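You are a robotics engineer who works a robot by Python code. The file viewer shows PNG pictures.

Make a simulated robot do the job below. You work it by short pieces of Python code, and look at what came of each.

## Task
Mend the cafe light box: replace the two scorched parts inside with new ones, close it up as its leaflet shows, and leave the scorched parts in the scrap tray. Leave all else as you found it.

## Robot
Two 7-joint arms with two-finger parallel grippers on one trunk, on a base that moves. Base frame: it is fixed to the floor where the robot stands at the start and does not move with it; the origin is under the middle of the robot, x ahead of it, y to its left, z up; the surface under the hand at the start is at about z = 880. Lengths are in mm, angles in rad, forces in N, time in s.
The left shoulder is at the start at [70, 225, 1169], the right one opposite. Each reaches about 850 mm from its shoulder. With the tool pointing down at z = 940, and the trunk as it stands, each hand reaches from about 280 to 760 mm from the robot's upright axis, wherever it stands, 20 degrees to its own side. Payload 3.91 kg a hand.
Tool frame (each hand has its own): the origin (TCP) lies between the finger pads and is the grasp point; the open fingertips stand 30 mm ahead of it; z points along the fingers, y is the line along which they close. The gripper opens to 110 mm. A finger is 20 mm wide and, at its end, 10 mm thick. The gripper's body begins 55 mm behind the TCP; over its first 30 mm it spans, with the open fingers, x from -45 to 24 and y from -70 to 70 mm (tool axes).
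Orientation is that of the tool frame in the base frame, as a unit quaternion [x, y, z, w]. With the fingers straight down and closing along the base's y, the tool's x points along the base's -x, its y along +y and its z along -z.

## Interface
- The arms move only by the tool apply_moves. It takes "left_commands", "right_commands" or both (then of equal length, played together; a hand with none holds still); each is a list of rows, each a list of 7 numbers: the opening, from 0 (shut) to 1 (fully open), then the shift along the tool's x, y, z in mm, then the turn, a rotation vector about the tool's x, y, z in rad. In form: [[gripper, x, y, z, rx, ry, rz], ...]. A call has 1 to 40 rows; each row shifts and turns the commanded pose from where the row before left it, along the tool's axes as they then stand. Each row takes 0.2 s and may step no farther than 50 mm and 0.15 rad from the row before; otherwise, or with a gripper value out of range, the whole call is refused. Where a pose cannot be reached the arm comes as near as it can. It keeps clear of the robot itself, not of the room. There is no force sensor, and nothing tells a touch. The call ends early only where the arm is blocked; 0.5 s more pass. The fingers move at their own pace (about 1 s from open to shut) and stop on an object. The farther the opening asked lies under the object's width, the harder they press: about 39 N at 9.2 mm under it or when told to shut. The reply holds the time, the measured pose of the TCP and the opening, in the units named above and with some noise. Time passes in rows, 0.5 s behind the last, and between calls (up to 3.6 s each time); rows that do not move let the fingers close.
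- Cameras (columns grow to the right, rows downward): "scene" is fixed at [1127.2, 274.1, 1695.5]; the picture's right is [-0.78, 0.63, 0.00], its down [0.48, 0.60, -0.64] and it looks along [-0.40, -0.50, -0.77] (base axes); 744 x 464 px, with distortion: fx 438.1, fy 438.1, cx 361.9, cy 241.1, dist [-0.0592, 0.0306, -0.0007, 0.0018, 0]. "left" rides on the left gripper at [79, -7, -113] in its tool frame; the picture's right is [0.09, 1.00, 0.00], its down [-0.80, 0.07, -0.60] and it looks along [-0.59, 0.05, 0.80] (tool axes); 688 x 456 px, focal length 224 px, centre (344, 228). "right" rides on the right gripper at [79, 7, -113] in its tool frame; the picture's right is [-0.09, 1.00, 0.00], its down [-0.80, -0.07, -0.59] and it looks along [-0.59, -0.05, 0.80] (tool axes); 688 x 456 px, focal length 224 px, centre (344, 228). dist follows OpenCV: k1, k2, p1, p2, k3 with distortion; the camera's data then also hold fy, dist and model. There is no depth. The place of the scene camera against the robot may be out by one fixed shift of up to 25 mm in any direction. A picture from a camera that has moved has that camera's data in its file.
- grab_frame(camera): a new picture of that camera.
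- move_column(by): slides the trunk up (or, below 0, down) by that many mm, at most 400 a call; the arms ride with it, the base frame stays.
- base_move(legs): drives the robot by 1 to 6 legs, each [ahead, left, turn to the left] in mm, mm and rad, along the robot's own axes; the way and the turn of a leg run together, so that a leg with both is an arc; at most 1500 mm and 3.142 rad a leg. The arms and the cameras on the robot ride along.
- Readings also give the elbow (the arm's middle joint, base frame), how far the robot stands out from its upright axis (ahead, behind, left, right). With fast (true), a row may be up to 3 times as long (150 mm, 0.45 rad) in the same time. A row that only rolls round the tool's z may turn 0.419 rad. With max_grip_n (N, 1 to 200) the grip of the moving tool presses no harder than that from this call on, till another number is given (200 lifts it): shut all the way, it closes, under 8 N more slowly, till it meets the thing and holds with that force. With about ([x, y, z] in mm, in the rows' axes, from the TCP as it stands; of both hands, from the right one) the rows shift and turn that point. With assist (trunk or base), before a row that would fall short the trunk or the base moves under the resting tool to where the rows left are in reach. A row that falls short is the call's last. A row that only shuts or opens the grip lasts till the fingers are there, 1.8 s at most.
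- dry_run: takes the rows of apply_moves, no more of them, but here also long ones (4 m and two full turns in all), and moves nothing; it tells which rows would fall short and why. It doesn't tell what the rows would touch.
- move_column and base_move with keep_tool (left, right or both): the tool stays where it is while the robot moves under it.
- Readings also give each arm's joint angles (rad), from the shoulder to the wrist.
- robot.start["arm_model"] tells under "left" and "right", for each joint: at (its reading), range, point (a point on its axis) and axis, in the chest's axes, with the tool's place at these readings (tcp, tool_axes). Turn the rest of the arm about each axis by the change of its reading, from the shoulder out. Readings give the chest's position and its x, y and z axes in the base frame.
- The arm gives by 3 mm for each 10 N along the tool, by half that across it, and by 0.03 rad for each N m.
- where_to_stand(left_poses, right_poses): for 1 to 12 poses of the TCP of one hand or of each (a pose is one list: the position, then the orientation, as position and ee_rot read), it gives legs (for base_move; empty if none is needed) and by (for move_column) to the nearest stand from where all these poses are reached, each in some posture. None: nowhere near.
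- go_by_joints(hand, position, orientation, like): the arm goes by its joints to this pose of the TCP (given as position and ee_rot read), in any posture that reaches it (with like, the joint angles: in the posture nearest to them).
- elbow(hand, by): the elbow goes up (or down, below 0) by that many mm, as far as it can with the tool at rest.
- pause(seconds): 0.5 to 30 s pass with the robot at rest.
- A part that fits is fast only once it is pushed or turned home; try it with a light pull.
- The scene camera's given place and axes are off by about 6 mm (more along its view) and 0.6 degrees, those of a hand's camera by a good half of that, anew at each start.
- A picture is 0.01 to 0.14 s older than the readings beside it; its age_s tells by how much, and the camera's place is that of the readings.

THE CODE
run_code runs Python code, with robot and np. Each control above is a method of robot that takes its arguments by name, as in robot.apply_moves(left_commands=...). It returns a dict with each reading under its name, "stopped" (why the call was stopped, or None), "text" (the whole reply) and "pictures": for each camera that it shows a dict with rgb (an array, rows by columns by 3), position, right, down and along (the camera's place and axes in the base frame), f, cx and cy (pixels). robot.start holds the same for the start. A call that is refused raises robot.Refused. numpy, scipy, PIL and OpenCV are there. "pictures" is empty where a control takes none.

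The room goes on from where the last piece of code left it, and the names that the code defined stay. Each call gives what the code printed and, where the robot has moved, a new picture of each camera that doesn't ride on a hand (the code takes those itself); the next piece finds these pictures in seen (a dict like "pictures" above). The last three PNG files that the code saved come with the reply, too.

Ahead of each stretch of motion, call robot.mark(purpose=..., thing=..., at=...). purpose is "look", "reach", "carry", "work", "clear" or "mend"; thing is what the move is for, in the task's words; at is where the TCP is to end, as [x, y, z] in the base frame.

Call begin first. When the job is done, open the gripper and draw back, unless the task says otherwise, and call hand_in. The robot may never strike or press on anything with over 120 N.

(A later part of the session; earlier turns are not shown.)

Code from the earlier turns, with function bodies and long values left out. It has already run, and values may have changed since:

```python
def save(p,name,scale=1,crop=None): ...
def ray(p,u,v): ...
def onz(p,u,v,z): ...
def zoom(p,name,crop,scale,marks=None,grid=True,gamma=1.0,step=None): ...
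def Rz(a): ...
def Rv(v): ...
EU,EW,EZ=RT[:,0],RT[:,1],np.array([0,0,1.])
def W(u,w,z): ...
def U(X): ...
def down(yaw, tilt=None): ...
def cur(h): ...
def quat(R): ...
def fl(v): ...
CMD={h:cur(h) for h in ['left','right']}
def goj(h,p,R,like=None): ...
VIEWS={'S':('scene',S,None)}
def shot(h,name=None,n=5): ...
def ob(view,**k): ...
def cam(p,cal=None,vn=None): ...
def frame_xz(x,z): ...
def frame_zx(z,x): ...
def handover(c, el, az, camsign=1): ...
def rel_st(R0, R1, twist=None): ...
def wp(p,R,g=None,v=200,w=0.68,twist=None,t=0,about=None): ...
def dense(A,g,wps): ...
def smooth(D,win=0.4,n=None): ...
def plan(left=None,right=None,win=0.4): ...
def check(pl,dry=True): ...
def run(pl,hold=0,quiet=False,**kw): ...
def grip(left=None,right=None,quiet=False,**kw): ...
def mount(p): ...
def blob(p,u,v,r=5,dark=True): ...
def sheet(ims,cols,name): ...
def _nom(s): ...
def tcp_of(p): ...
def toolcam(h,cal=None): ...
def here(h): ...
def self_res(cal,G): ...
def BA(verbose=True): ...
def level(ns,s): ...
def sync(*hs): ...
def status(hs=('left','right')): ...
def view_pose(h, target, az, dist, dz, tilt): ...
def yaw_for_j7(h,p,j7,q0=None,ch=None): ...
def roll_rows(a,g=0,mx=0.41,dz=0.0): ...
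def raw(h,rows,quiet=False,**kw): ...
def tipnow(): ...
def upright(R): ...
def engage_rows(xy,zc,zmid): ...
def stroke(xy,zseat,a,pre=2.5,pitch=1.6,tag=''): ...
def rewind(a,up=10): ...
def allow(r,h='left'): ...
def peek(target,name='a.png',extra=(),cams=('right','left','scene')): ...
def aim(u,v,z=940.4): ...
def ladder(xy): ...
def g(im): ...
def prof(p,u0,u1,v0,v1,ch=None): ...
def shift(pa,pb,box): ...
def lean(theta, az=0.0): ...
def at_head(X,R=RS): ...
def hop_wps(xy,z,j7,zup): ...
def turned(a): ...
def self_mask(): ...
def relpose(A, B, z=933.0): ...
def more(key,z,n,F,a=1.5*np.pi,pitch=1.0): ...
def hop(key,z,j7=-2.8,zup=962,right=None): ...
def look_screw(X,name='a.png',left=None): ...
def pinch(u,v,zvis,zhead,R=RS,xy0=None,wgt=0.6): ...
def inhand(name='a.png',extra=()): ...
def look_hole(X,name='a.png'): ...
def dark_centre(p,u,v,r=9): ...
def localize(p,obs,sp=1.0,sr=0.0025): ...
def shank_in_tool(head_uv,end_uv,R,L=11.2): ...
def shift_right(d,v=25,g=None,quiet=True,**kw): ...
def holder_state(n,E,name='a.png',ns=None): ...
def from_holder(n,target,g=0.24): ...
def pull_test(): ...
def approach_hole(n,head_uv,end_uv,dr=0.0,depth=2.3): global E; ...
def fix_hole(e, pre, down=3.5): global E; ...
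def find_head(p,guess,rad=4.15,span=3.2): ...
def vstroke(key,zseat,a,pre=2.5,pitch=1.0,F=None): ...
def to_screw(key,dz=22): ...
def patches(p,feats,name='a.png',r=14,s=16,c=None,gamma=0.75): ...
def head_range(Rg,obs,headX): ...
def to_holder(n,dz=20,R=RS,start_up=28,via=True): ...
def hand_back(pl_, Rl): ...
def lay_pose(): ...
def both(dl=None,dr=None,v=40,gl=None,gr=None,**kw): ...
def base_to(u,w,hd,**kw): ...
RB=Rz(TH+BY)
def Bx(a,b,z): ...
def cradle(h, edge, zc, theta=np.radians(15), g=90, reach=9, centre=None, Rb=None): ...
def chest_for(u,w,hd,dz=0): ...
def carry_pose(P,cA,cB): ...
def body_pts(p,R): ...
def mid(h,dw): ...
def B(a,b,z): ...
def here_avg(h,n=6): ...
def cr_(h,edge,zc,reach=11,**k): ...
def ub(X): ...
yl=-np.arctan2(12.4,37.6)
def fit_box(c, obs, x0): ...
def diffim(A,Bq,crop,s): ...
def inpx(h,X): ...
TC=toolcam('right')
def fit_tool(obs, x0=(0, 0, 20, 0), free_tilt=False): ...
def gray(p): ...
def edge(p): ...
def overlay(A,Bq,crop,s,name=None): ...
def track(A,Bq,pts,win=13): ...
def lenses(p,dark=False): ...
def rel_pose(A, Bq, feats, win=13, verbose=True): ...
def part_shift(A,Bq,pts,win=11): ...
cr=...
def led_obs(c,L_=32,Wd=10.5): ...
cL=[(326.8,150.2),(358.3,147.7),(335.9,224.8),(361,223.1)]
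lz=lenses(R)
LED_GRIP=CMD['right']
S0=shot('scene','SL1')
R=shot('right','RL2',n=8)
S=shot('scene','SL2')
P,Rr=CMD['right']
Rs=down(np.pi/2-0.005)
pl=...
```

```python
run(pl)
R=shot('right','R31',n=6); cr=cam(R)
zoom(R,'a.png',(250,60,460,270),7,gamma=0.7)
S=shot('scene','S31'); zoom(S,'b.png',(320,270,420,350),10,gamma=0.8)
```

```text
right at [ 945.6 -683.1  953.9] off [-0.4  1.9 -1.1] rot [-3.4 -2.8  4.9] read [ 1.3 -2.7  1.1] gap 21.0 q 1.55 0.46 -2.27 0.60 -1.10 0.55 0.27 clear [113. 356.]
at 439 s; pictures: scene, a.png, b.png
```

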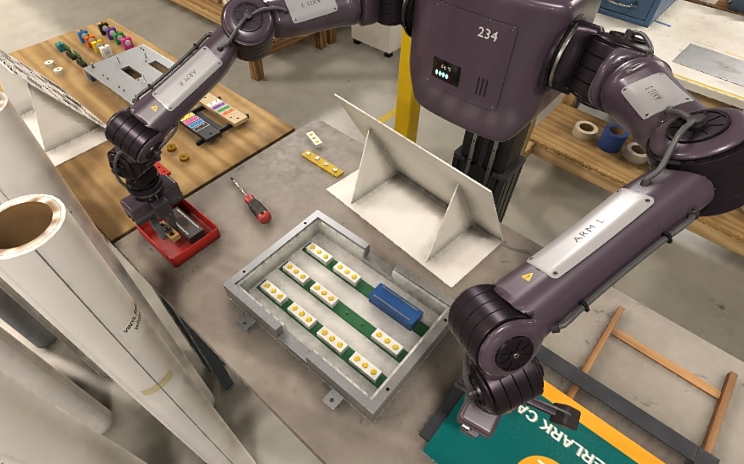

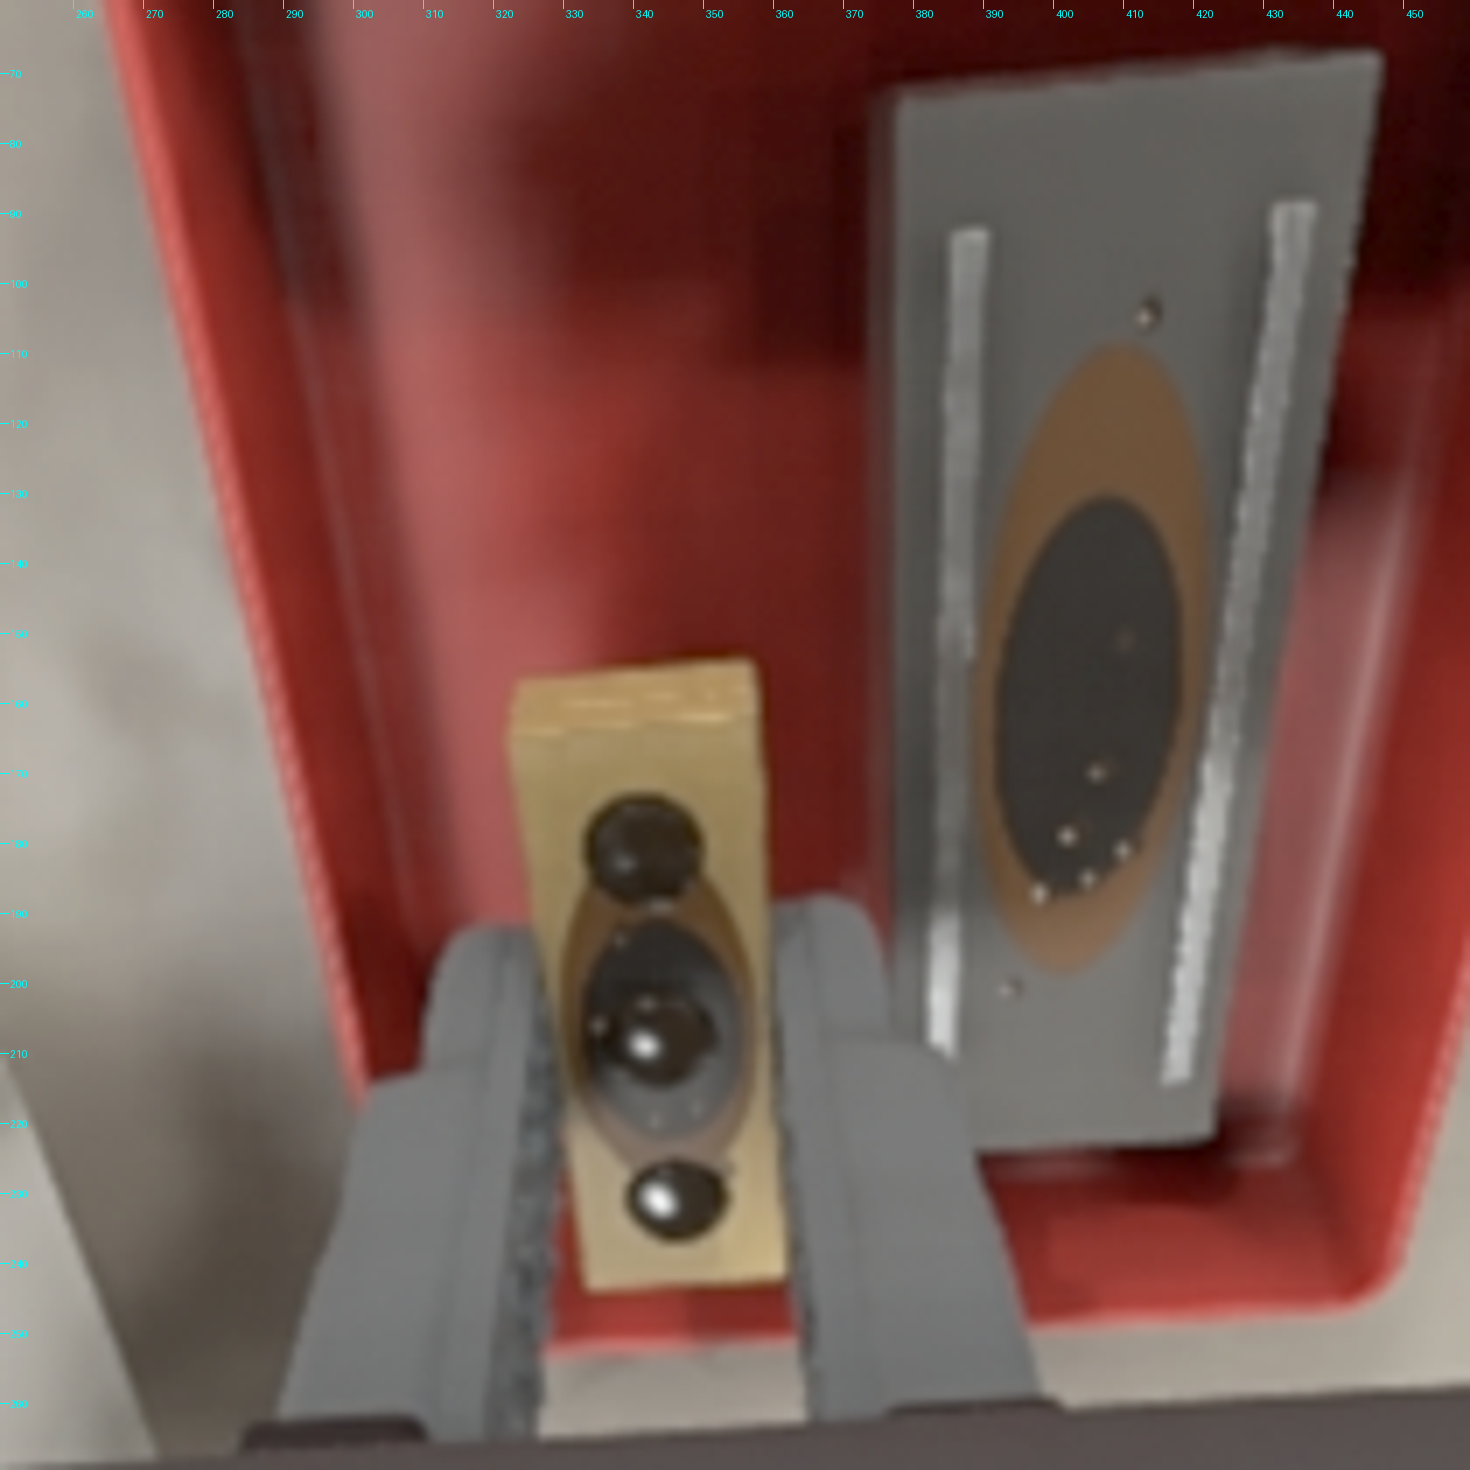

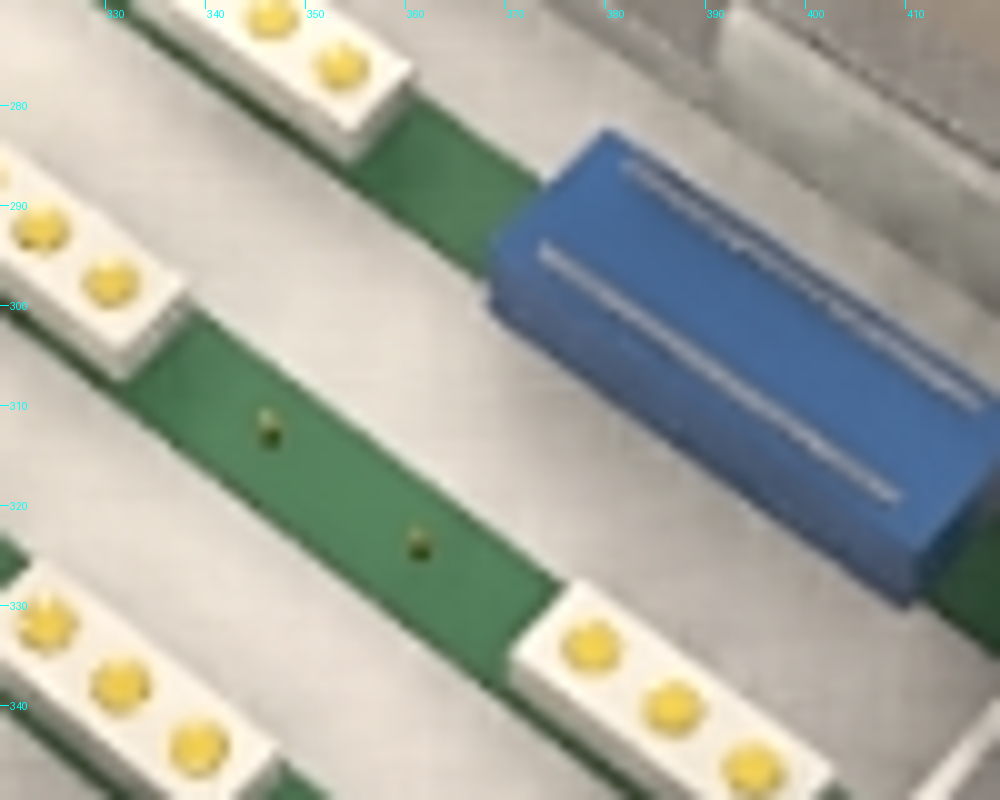

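```python
pt,Rt=tcp_of(R)
obs=[((20,-55,0),(377.8,73)),((-20,-55,0),(447.2,66.5)),((-20,55,0),(423,222))]
x,e=fit_box(cr,obs,[90,-425,908,0]); print(U(B(*x[:3])),x[3],e)
print('driver far edge rel',[((onz(cr,u,v,x[2])-pt)@Rt).round(1) for u,v in [(377.8,73),(377.3,140),(377.2,190)]])
print('rim inner rel',[((onz(cr,u,v,916)-pt)@Rt).round(1) for u,v in [(272,75),(286,138),(302.3,212)]])
# finger outline in the tool frame (front face x=+10)
def on_x(u,v,x0):
    o,d=ray(TC,u,v); return o+d*(x0-o[0])/d[0]
print([on_x(u,v,10).round(1) for u,v in [(370,187.3),(376.5,207.5),(383.5,210),(398,259),(309.5,212),(302.5,214),(289,261)]])
```

```text
[ 900.3 -702.5  907.8] -0.013739924047026827 0.16687792609897656
driver far edge rel [array([74.4, 25.7, 46.2]), array([36.4, 25.6, 46.1]), array([-1.7, 25.7, 46. ])]
rim inner rel [array([ 78.8, -34.3,  38.2]), array([ 44.9, -34.5,  38.1]), array([-12. , -34.9,  37.9])]
[array([10. , 18.5, 28.4]), array([10. , 19.8,  1.4]), array([10. , 23.5, -1.9]), array([ 10. ,  24.1, -42.5]), array([ 10. , -20.7,   1.8]), array([ 10. , -24.8,   0.1]), array([ 10. , -25.2, -39.5])]
at 439 s; pictures: none, as the robot has not moved
```

```python
P,Rr=CMD['right']; P1=P+Rr@np.array([0,-2.5,0])
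run(plan(right=[wp(P1-EZ*8,Rr,v=50),wp(P1-EZ*30,Rr,v=60),wp(P1-EZ*37.8,Rr,v=22)]))
robot.mark(purpose='clear',thing='scorched LED module',at=fl(CMD['right'][0]+EZ*45))
grip(right=0.255,quiet=True)
robot.mark(purpose='reach',thing='new LED module',at=fl(W(453.8,-716,914)))
P,Rr=CMD['right']; RNL=down(np.pi/2+yl)
pl=plan(right=[wp(P+EZ*50,Rr,v=120),wp(W(500,-715,972),RNL,v=240,g=0.36),wp(W(453.8,-716,940),RNL,v=130)],win=0.4)
pl['right'][1][:3]=[0.255]*3
check(pl); print([U(p[0]).round().tolist() for p in pl['right'][0]])
R=shot('right','R32',n=3); zoom(R,'a.png',(230,60,480,270),5,gamma=0.7)
```

```text
right at [ 948.8 -686.1  917.9] off [ 0.3 -1.1  0.7] rot [-5.2 -3.7  6.2] read [ 1.3  0.4 -2.9] gap 21.0 q 1.43 0.36 -2.35 0.41 -1.02 0.66 0.29 clear [ 91. 364.]
right n=16 err [0. 0.] minclear [ 95.2 107.2]  1.66  2.40 -2.14  2.32 -1.22 -0.39  0.17 elbow [ 182. -723. 1297.] clear arm 133 hand 123
every row is in reach
[[948.0, -685.0, 923.0], [948.0, -685.0, 941.0], [939.0, -686.0, 960.0], [908.0, -688.0, 968.0], [861.0, -691.0, 968.0], [815.0, -694.0, 969.0], [768.0, -697.0, 969.0], [722.0, -700.0, 970.0], [675.0, -703.0, 970.0], [629.0, -706.0, 971.0], [582.0, -709.0, 971.0], [536.0, -713.0, 971.0], [499.0, -715.0, 966.0], [475.0, -716.0, 955.0], [459.0, -716.0, 944.0], [454.0, -716.0, 940.0]]
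at 442 s; pictures: scene, a.png
```

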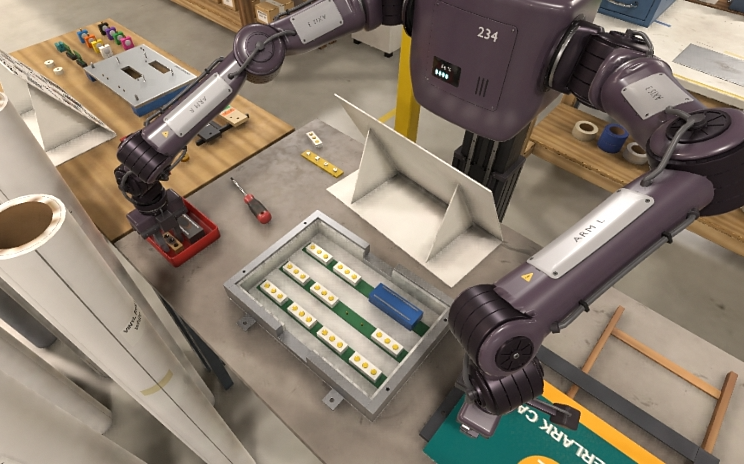

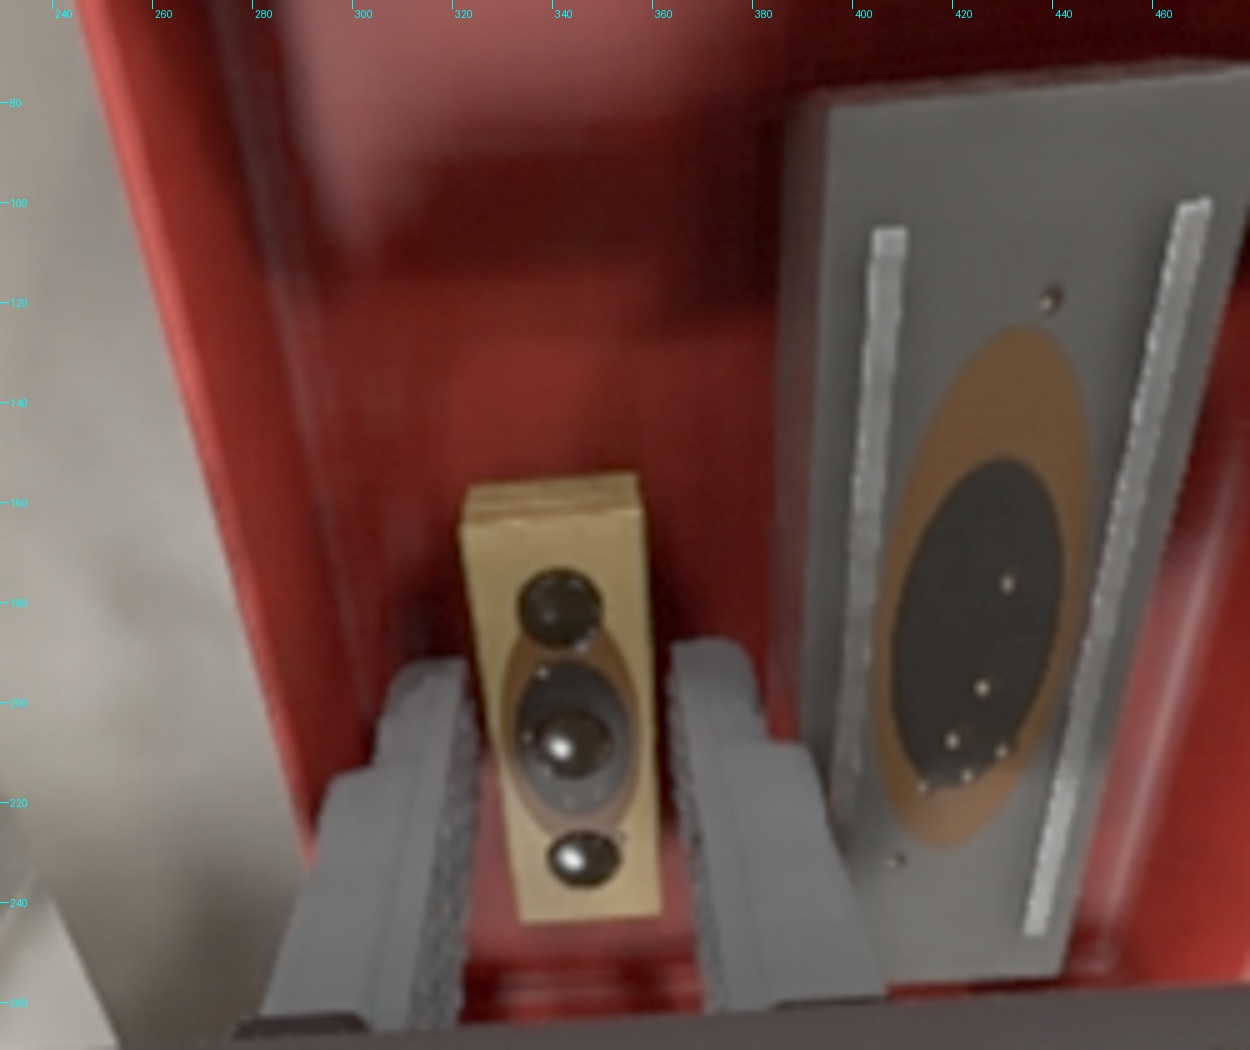

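```python
run(pl)
R=shot('right','R33',n=8); cr=cam(R)
zoom(R,'a.png',(280,100,420,265),9,gamma=1.3,step=10); save(R,'b.png',2)
print(lenses(R))
```

```text
right at [ 457.1 -717.9  938.9] off [ 3.3 -1.9 -1.1] rot [-1.8 -1.1  4.4] read [-0.5  0.6 -0.3] gap 40.0 q 1.36 2.27 -2.01 2.35 -1.02 -0.30 0.27 clear [131. 121.]
[[346.1 165.8 172.6]
 [348.1 190.2 133.2]
 [350.1 211.7 104.3]]
at 446 s; pictures: scene, a.png, b.png
```

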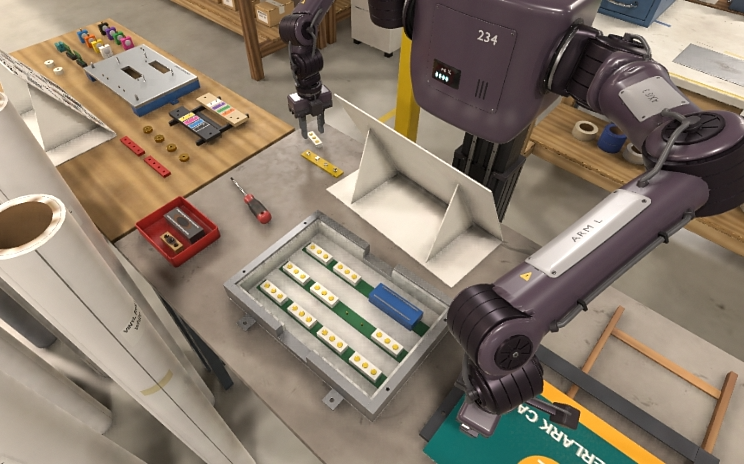

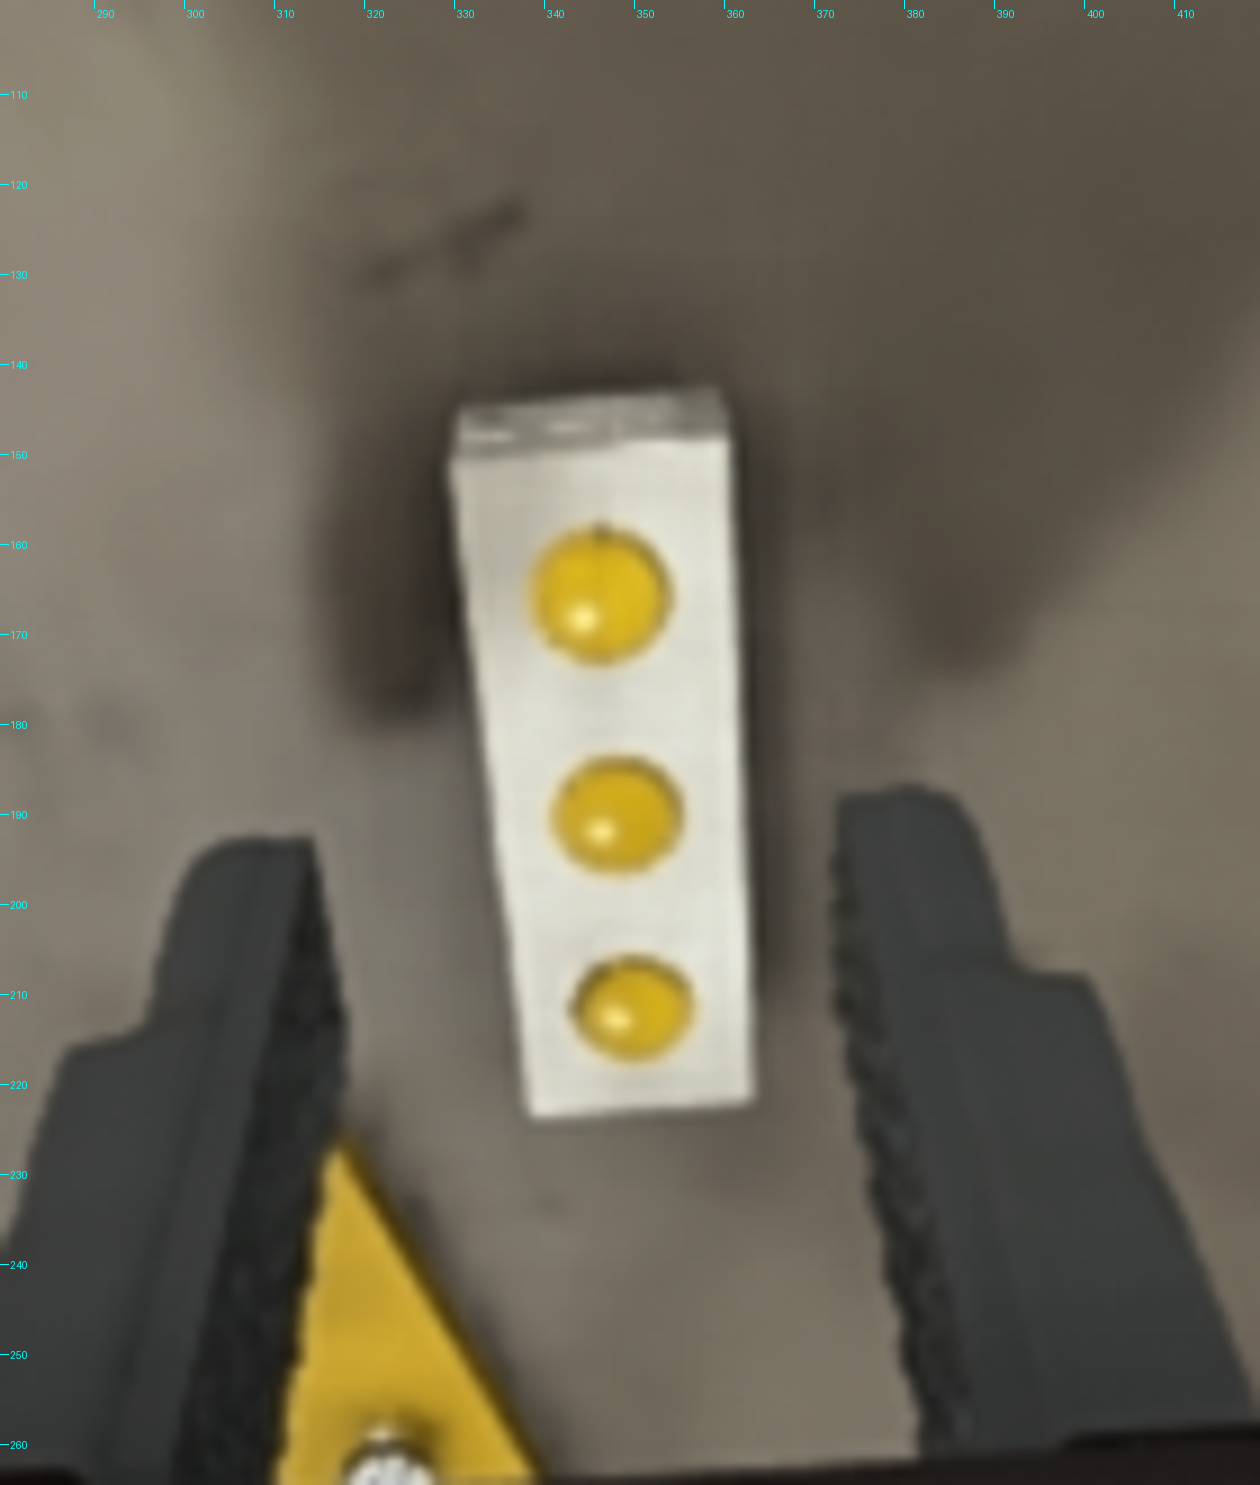

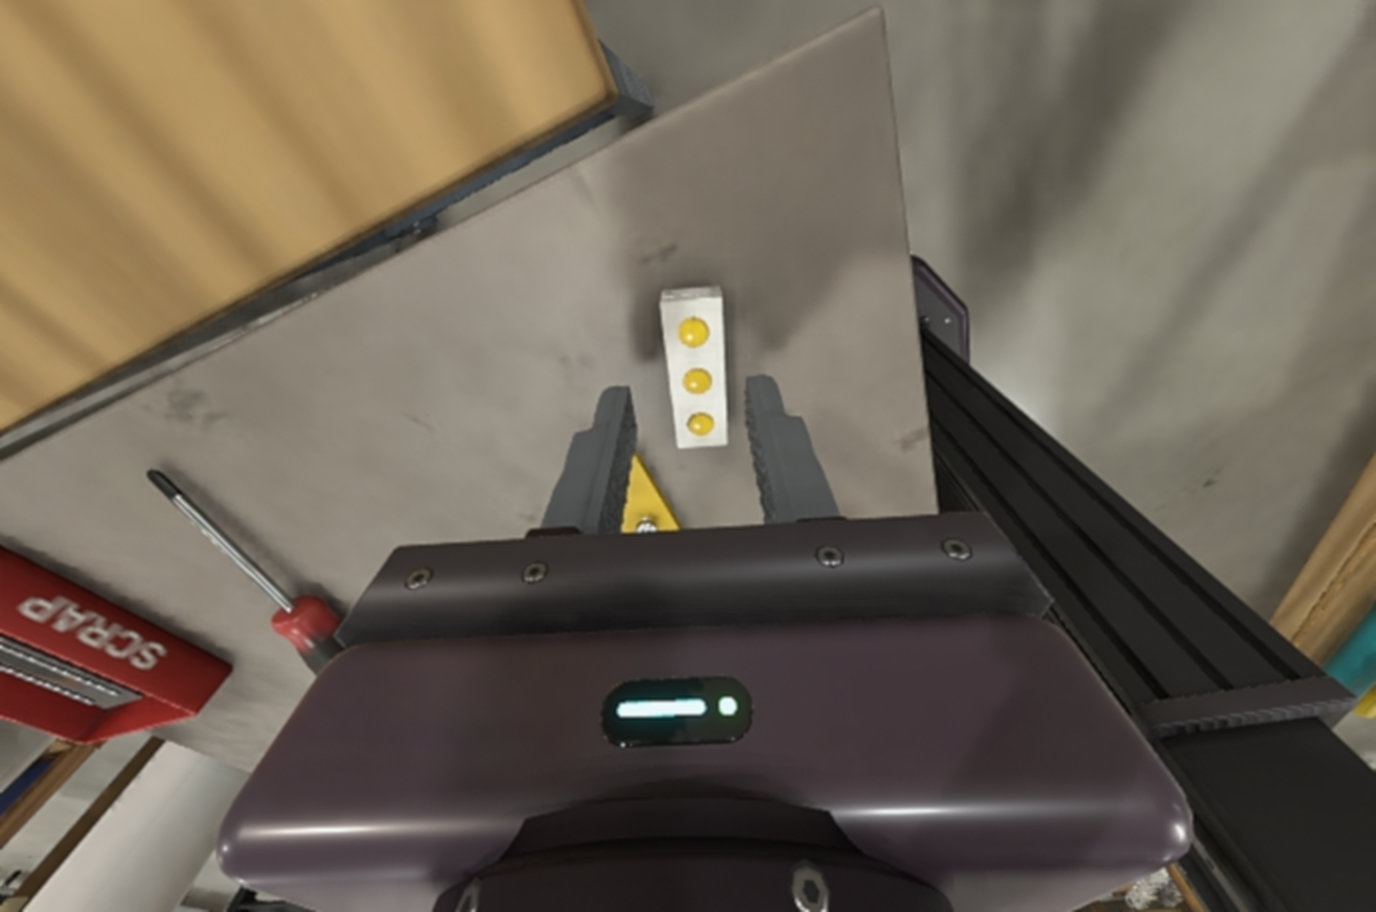

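```python
xn,e=fit_tool(led_obs([(329.5,150.4),(360.4,147.8),(338.4,223.7),(363.3,221.9)],32,11),(0,0,45,0)); print(np.round(xn,3).tolist(),e)
P,Rr=CMD['right']
assert abs(xn[0])<4 and abs(xn[1])<5 and 42<xn[2]<49
run(plan(right=[wp(P+Rr@np.array([xn[0],xn[1],xn[2]-21]),Rz(xn[3])@Rr,v=50)]),quiet=True)
grip(right=0)
R=shot('right','RL3',n=8)
sheet([zoom(VIEWS['RL1'],None,(290,130,400,260),8,gamma=0.8,step=10),zoom(R,None,(290,130,400,260),8,gamma=1.2,step=10)],2,'a.png')
P,Rr=CMD['right']; Pl,Rl=LED_GRIP
pl=plan(right=[wp(P+W(4,0,48),Rr,v=130),wp(W(640,-690,985),down(np.pi/2-0.15),v=230),wp(W(770,-530,990),Rl,v=240),wp(Pl+W(-3,-25,60),Rl,v=240),wp(Pl+EZ*42,Rl,v=120),wp(Pl+EZ*9,Rl,v=70)],win=0.45)
check(pl); print([U(p[0]).round().tolist() for p in pl['right'][0]])
```

```text
[-0.116, 2.858, 46.786, 0.0] 0.07019312832267133
right at [ 452.3 -715.8  913.8] off [ 1.2 -0.8 -0.5] rot [ 0.7 -0.1  4.1] read [ 0.3 -1.4 -2. ] gap 21.3 q 1.35 2.22 -2.11 2.29 -0.91 -0.34 0.23 clear [130. 118.]
right n=22 err [0. 0.] minclear [82.1 94.1]  1.40 -0.05 -1.75  1.06 -1.34 -0.07  1.11 elbow [ 684. -477. 1264.] clear arm 82 hand 151
every row is in reach
[[452.0, -715.0, 920.0], [453.0, -715.0, 938.0], [468.0, -713.0, 957.0], [502.0, -709.0, 968.0], [547.0, -703.0, 973.0], [591.0, -697.0, 979.0], [633.0, -683.0, 984.0], [668.0, -656.0, 986.0], [698.0, -619.0, 987.0], [728.0, -582.0, 988.0], [755.0, -544.0, 989.0], [773.0, -502.0, 989.0], [782.0, -455.0, 988.0], [789.0, -409.0, 987.0], [796.0, -362.0, 986.0], [803.0, -315.0, 985.0], [810.0, -273.0, 981.0], [814.0, -245.0, 972.0], [815.0, -235.0, 959.0], [815.0, -233.0, 945.0], [815.0, -233.0, 936.0], [815.0, -233.0, 932.0]]
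at 449 s; pictures: scene, a.png
```

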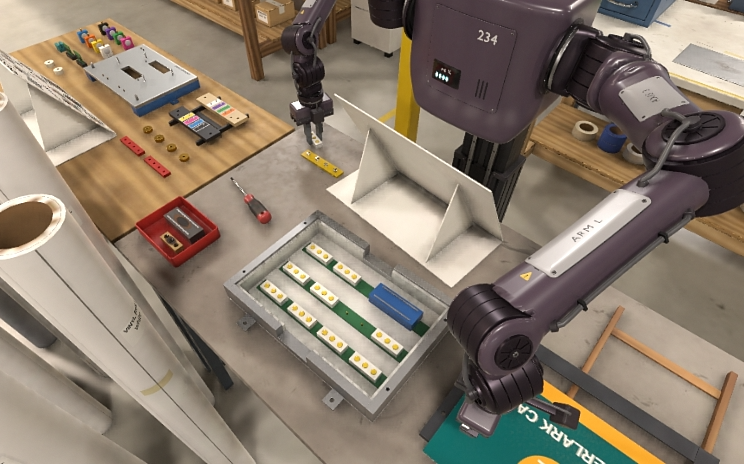

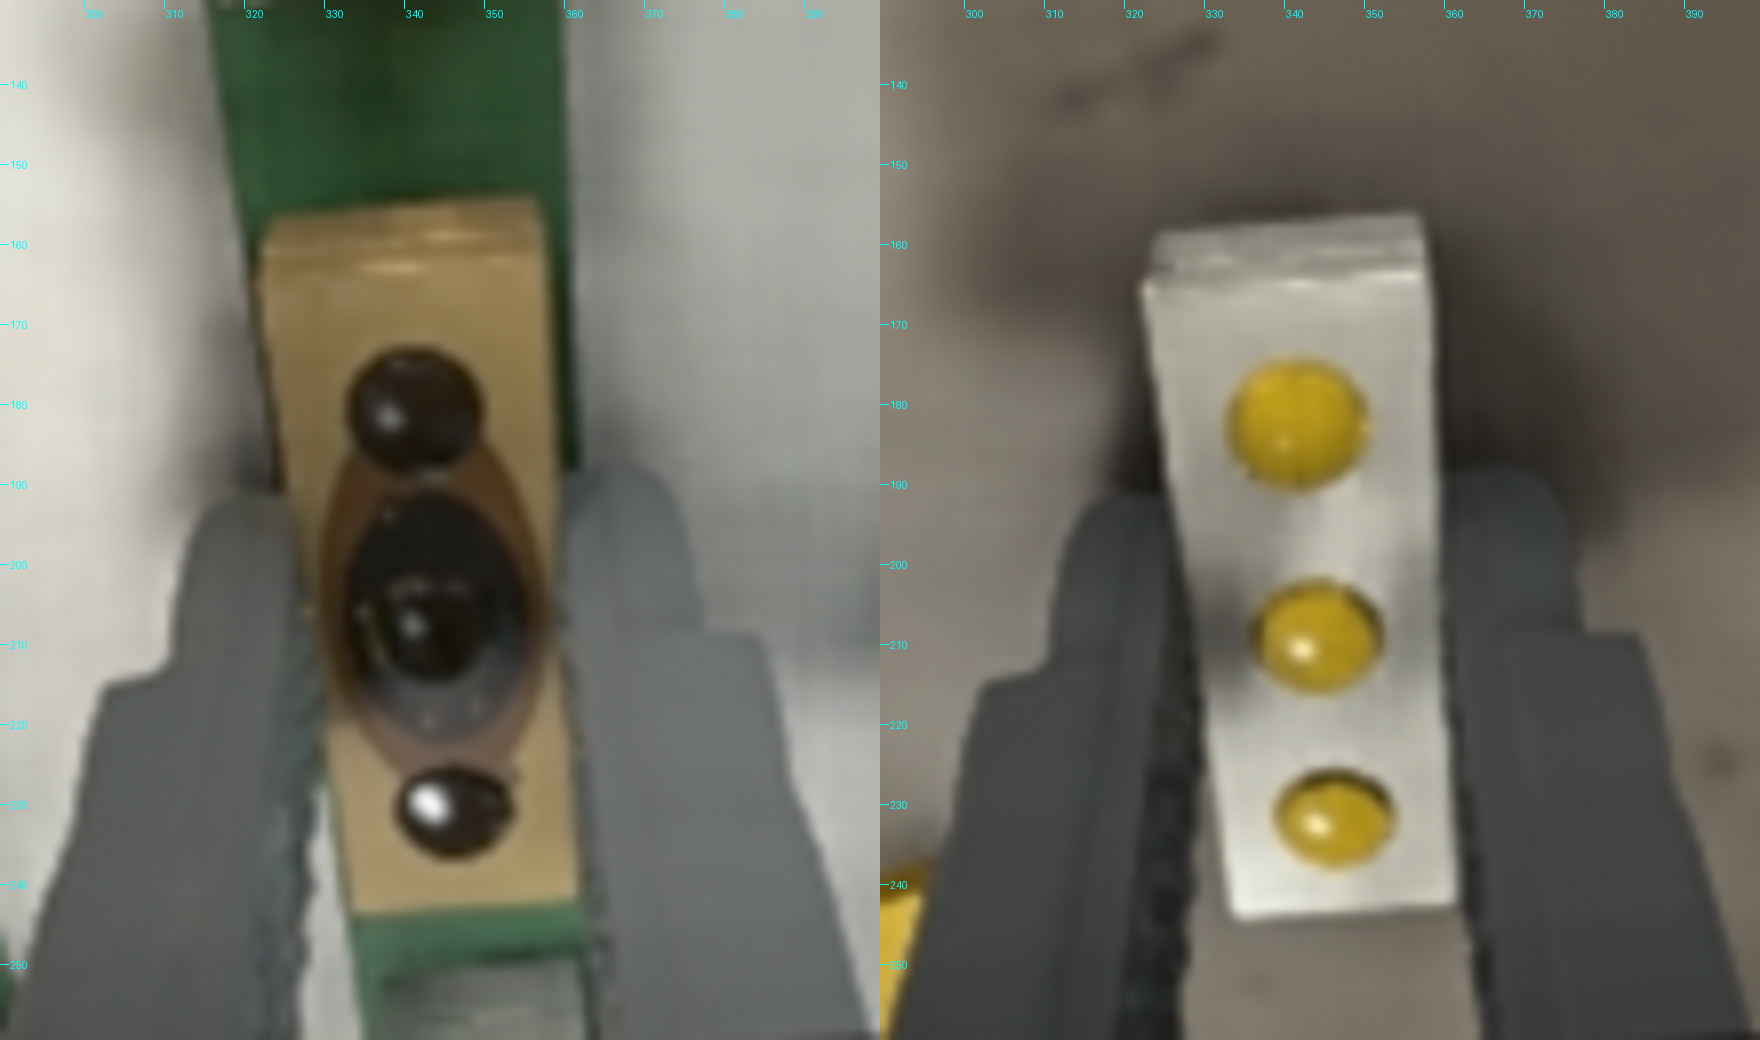

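```python
robot.mark(purpose='carry',thing='new LED module',at=fl(Pl))
run(pl)
R=shot('right','RL4',n=8)
FL=[(u,v,901.5) for u,v,_ in lenses(VIEWS['RL1'])]; print(np.round(FL,1))
p,Rr,d,dr=rel_pose(VIEWS['RL1'],R,FL,win=21,verbose=False)
sheet([zoom(VIEWS['R31'],None,(305,145,385,255),12,gamma=0.8,step=5),zoom(R,None,(305,145,385,255),12,gamma=1.2,step=5)],2,'a.png')
print(lenses(R))
```

```text
right at [ 814.7 -233.6  933. ] off [-0.7 -0.7  0.7] rot [0.1 2.6 2.8] read [ 0.9 -1.3 -1.4] gap 21.3 q 1.54 -0.07 -1.98 1.15 -1.18 0.13 1.24 clear [104. 152.]
[[486.6  36.6 901.5]
 [328.5  54.8 901.5]
 [193.6  70.1 901.5]
 [475.2  88.5 901.5]
 [333.4 103.1 901.5]
 [211.4 115.3 901.5]
 [240.7 189.5 901.5]
 [250.8 215.2 901.5]
 [259.6 237.3 901.5]]
offset [-0.7 -1.4 10.2] rot mrad [7.2 4.2 3.6] res px 0.34
[[183.2  20.  604.8]
 [475.   41.9 515. ]
 [328.7  58.2 483.5]
 [202.8  72.  431.5]
 [465.3  89.7 373. ]
 [333.1 102.9 351.4]
 [218.7 114.3 318.5]
 [341.8 182.3 194.7]
 [245.3 184.6 174.8]
 [344.4 208.9 111.5]
 [254.6 209.2 142.4]
 [262.7 230.6 113.8]
 [346.5 232.7 102.7]]
at 454 s; pictures: scene, a.png
```

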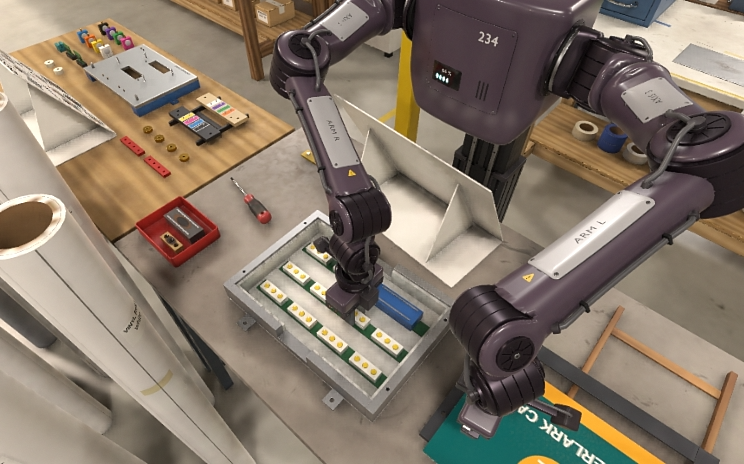

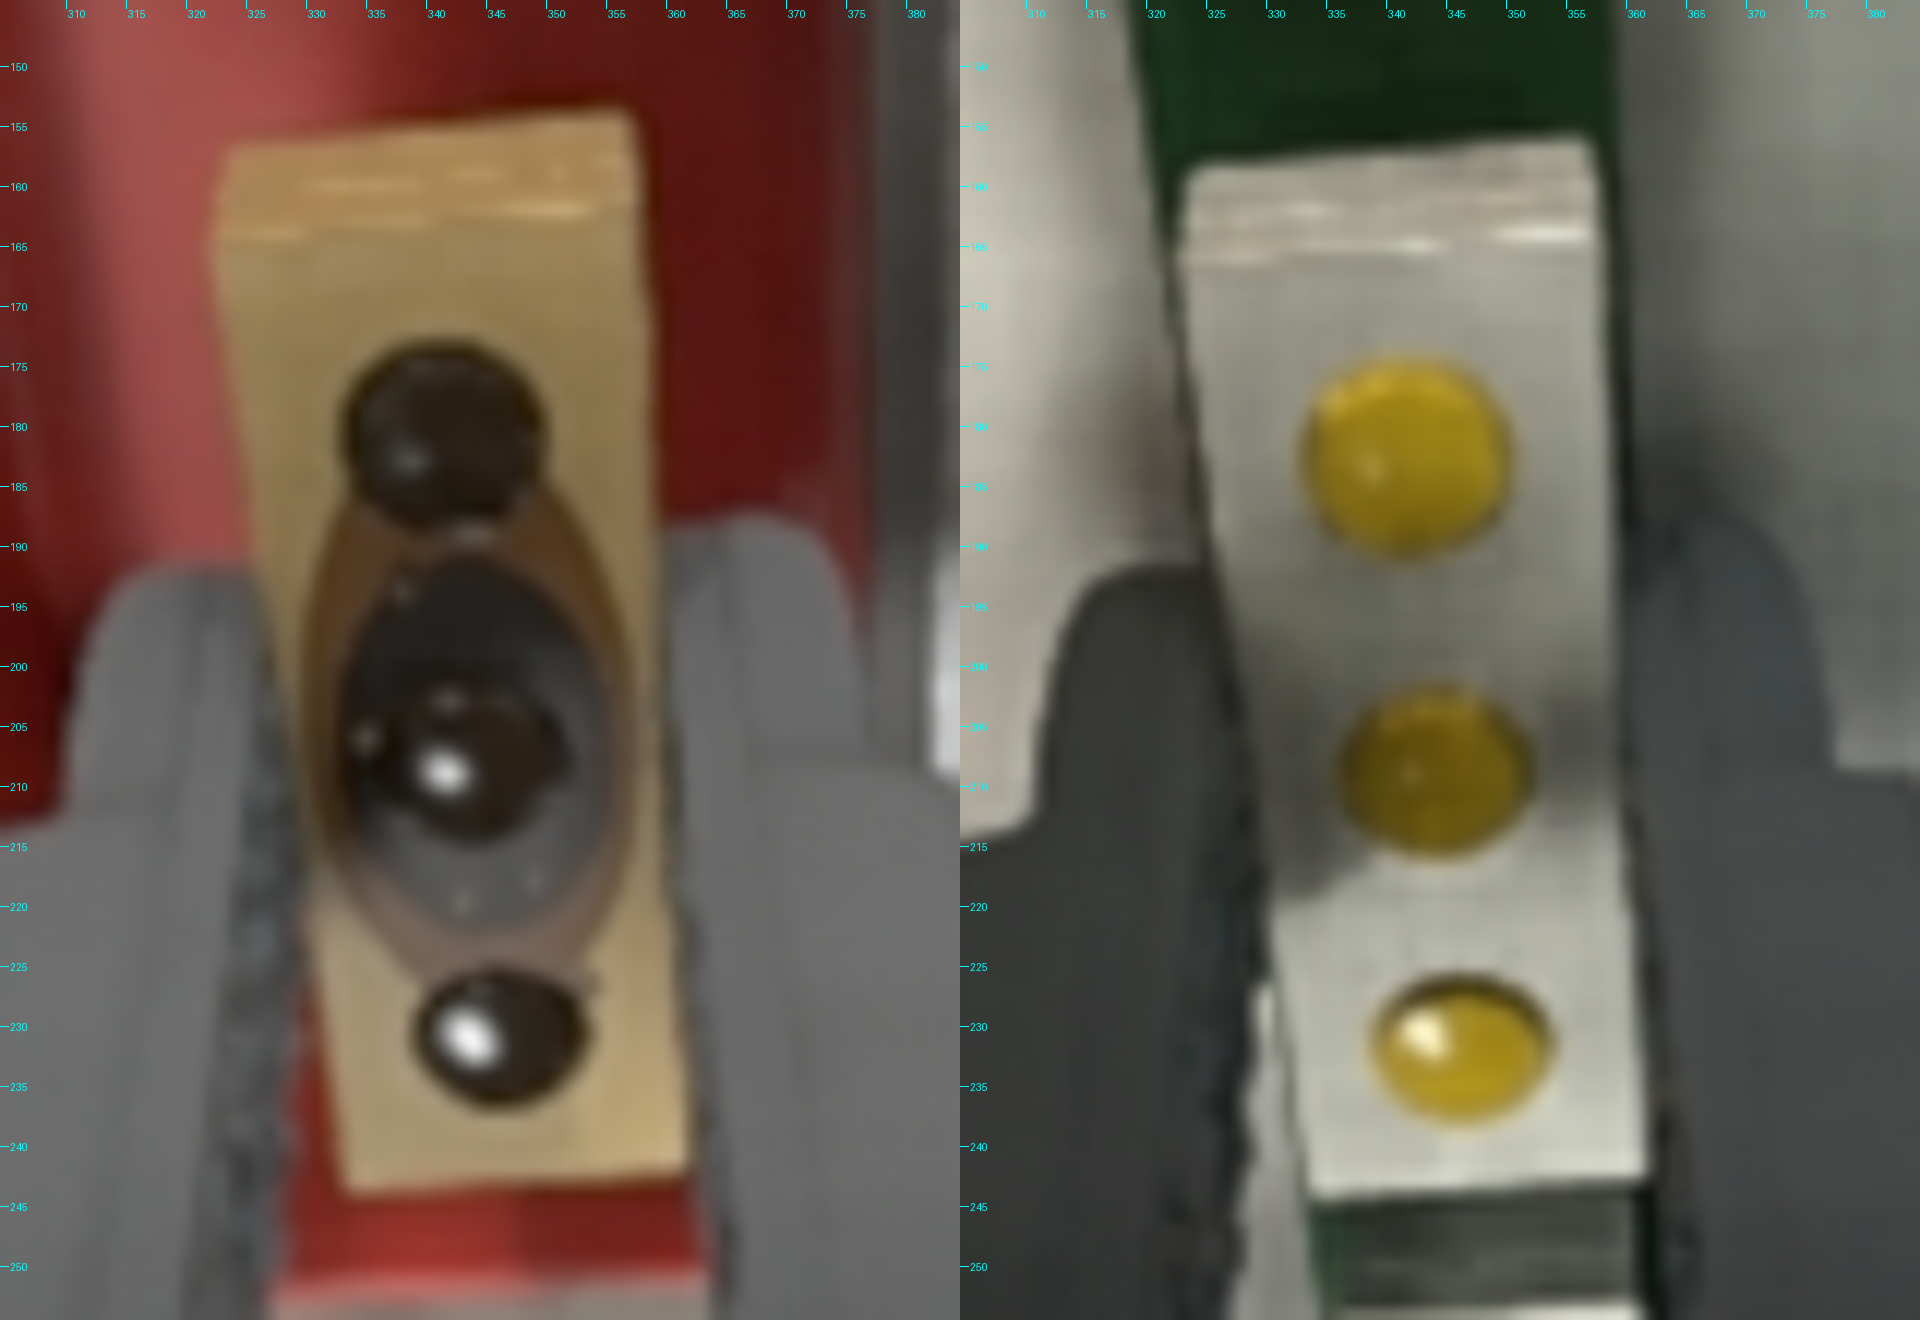

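```python
xo,e=fit_tool(led_obs([(322.2,164.3),(357.6,161.6),(333.2,243.9),(361.9,242.2)],32,11),(0,0,21,0)); print(np.round(xo,3).tolist(),e)
xn,e=fit_tool(led_obs([(322.5,166.3),(357.8,163.6),(333.5,244.6),(361.9,242.8)],32,11),(0,0,21,0)); print(np.round(xn,3).tolist(),e)
pA,RA=tcp_of(VIEWS['RL1'])
seatL=pA+RA@(xo[:3]+[0,0,12]); now=p+Rr@(xn[:3]+[0,0,12]); dd=(now-seatL)@RB; print('part offset',dd.round(2))
robot.mark(purpose='work',thing='new LED module',at=fl(Pl))
P,R_=CMD['right']; R1=Rv(-RB@dr*np.array([1,1,1])*1e-3*0.7)@R_
P1=P+R_@np.array([0,0,33.])-R1@np.array([0,0,33.])-RB@np.array([dd[0],dd[1],0])
run(plan(right=[wp(P1-EZ*2,R1,v=10),wp(P1-EZ*(dd[2]+0.3),R1,v=10)]))
R=shot('right','RL5',n=6)
p,Rr,d,dr=rel_pose(VIEWS['RL1'],R,FL,win=21,verbose=False); print('part offset',((p+Rr@(xn[:3]+[0,0,12])-seatL)@RB).round(2)); print(lenses(R)[[-6,-4,-1]])
```

```text
[0.372, -0.364, 19.307, -0.002] 0.35369371697578345
[-1.261, -0.363, 20.359, -0.001] 0.254918683282483
part offset [-0.8  0.4  9.1]
right at [ 815.7 -233.5  923.1] off [-0.4 -0.3  0.3] rot [-1.2 -1.4  5.1] read [-0.  -1.5 -0.5] gap 21.3 q 1.52 -0.09 -1.99 1.13 -1.17 0.13 1.23 clear [101. 152.]
offset [ 0.3 -1.9  0.9] rot mrad [ 0.7 -4.2  1.3] res px 0.56
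part offset [ 0.4 -0.3 -0.1]
[[341.8 182.2 191.3]
 [344.4 208.8 110.9]
 [261.1 238.2 118.6]]
at 455 s; pictures: scene
```

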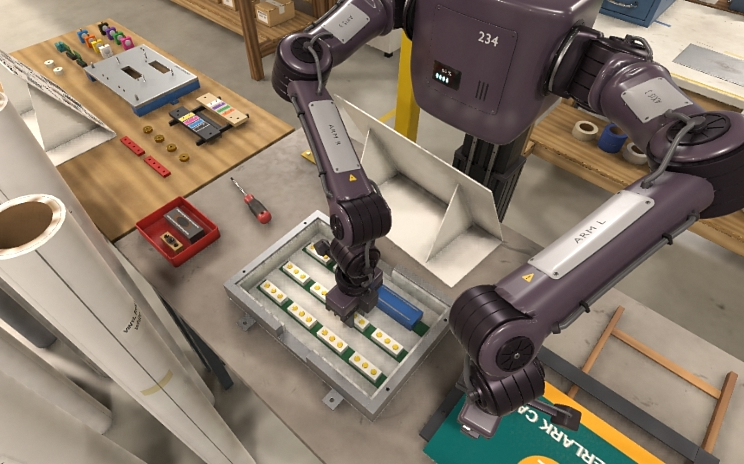

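```python
P0,R0=CMD['right']
run(plan(right=[wp(P0-EZ*6.3,R0,v=12)]),hold=1)
R=shot('right','RL6',n=6)
p,Rr,d,dr=rel_pose(VIEWS['RL1'],R,FL,win=21,verbose=False); print('part offset',((p+Rr@(xn[:3]+[0,0,12])-seatL)@RB).round(2)); print([x.round(1).tolist() for x in lenses(R) if abs(x[0]-344)<6 and x[1]>170])
run(plan(right=[wp(P0+EZ*2.0,R0,v=14)]))
R=shot('right','RL7',n=6)
p,Rr,d,dr=rel_pose(VIEWS['RL1'],R,FL,win=21,verbose=False); print('part offset',((p+Rr@(xn[:3]+[0,0,12])-seatL)@RB).round(2)); print([x.round(1).tolist() for x in lenses(R) if abs(x[0]-344)<6 and x[1]>170])
sheet([zoom(VIEWS['RL1'],None,(230,0,460,265),4,gamma=0.8,step=20),zoom(R,None,(230,0,460,265),4,gamma=0.8,step=20)],2,'a.png')
```

```text
right at [ 815.2 -233.7  923.2] off [-0.9 -0.5  6.7] rot [4.  1.5 4.3] read [ 0.3 -1.2 -0.7] gap 21.3 q 1.52 -0.09 -2.00 1.11 -1.17 0.13 1.22 clear [101. 153.]
offset [-0.  -1.7  0.7] rot mrad [ 6.  -3.8  1.6] res px 0.72
part offset [ 0.1  0.1 -0.4]
[[341.8, 182.3, 191.9], [344.4, 208.9, 110.7], [346.5, 232.7, 100.7]]
right at [ 815.3 -233.6  923.2] off [-0.9 -0.4 -1.7] rot [2.5 2.8 4.1] read [ 0.3 -1.2 -0.7] gap 21.3 q 1.52 -0.09 -1.99 1.13 -1.17 0.13 1.23 clear [101. 153.]
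offset [-0.  -1.7  0.7] rot mrad [ 5.1 -2.5  1.4] res px 0.81
part offset [ 0.1  0.1 -0.4]
[[341.8, 182.3, 198.5], [344.5, 208.9, 113.9], [346.5, 232.7, 105.2]]
at 458 s; pictures: scene, a.png
```

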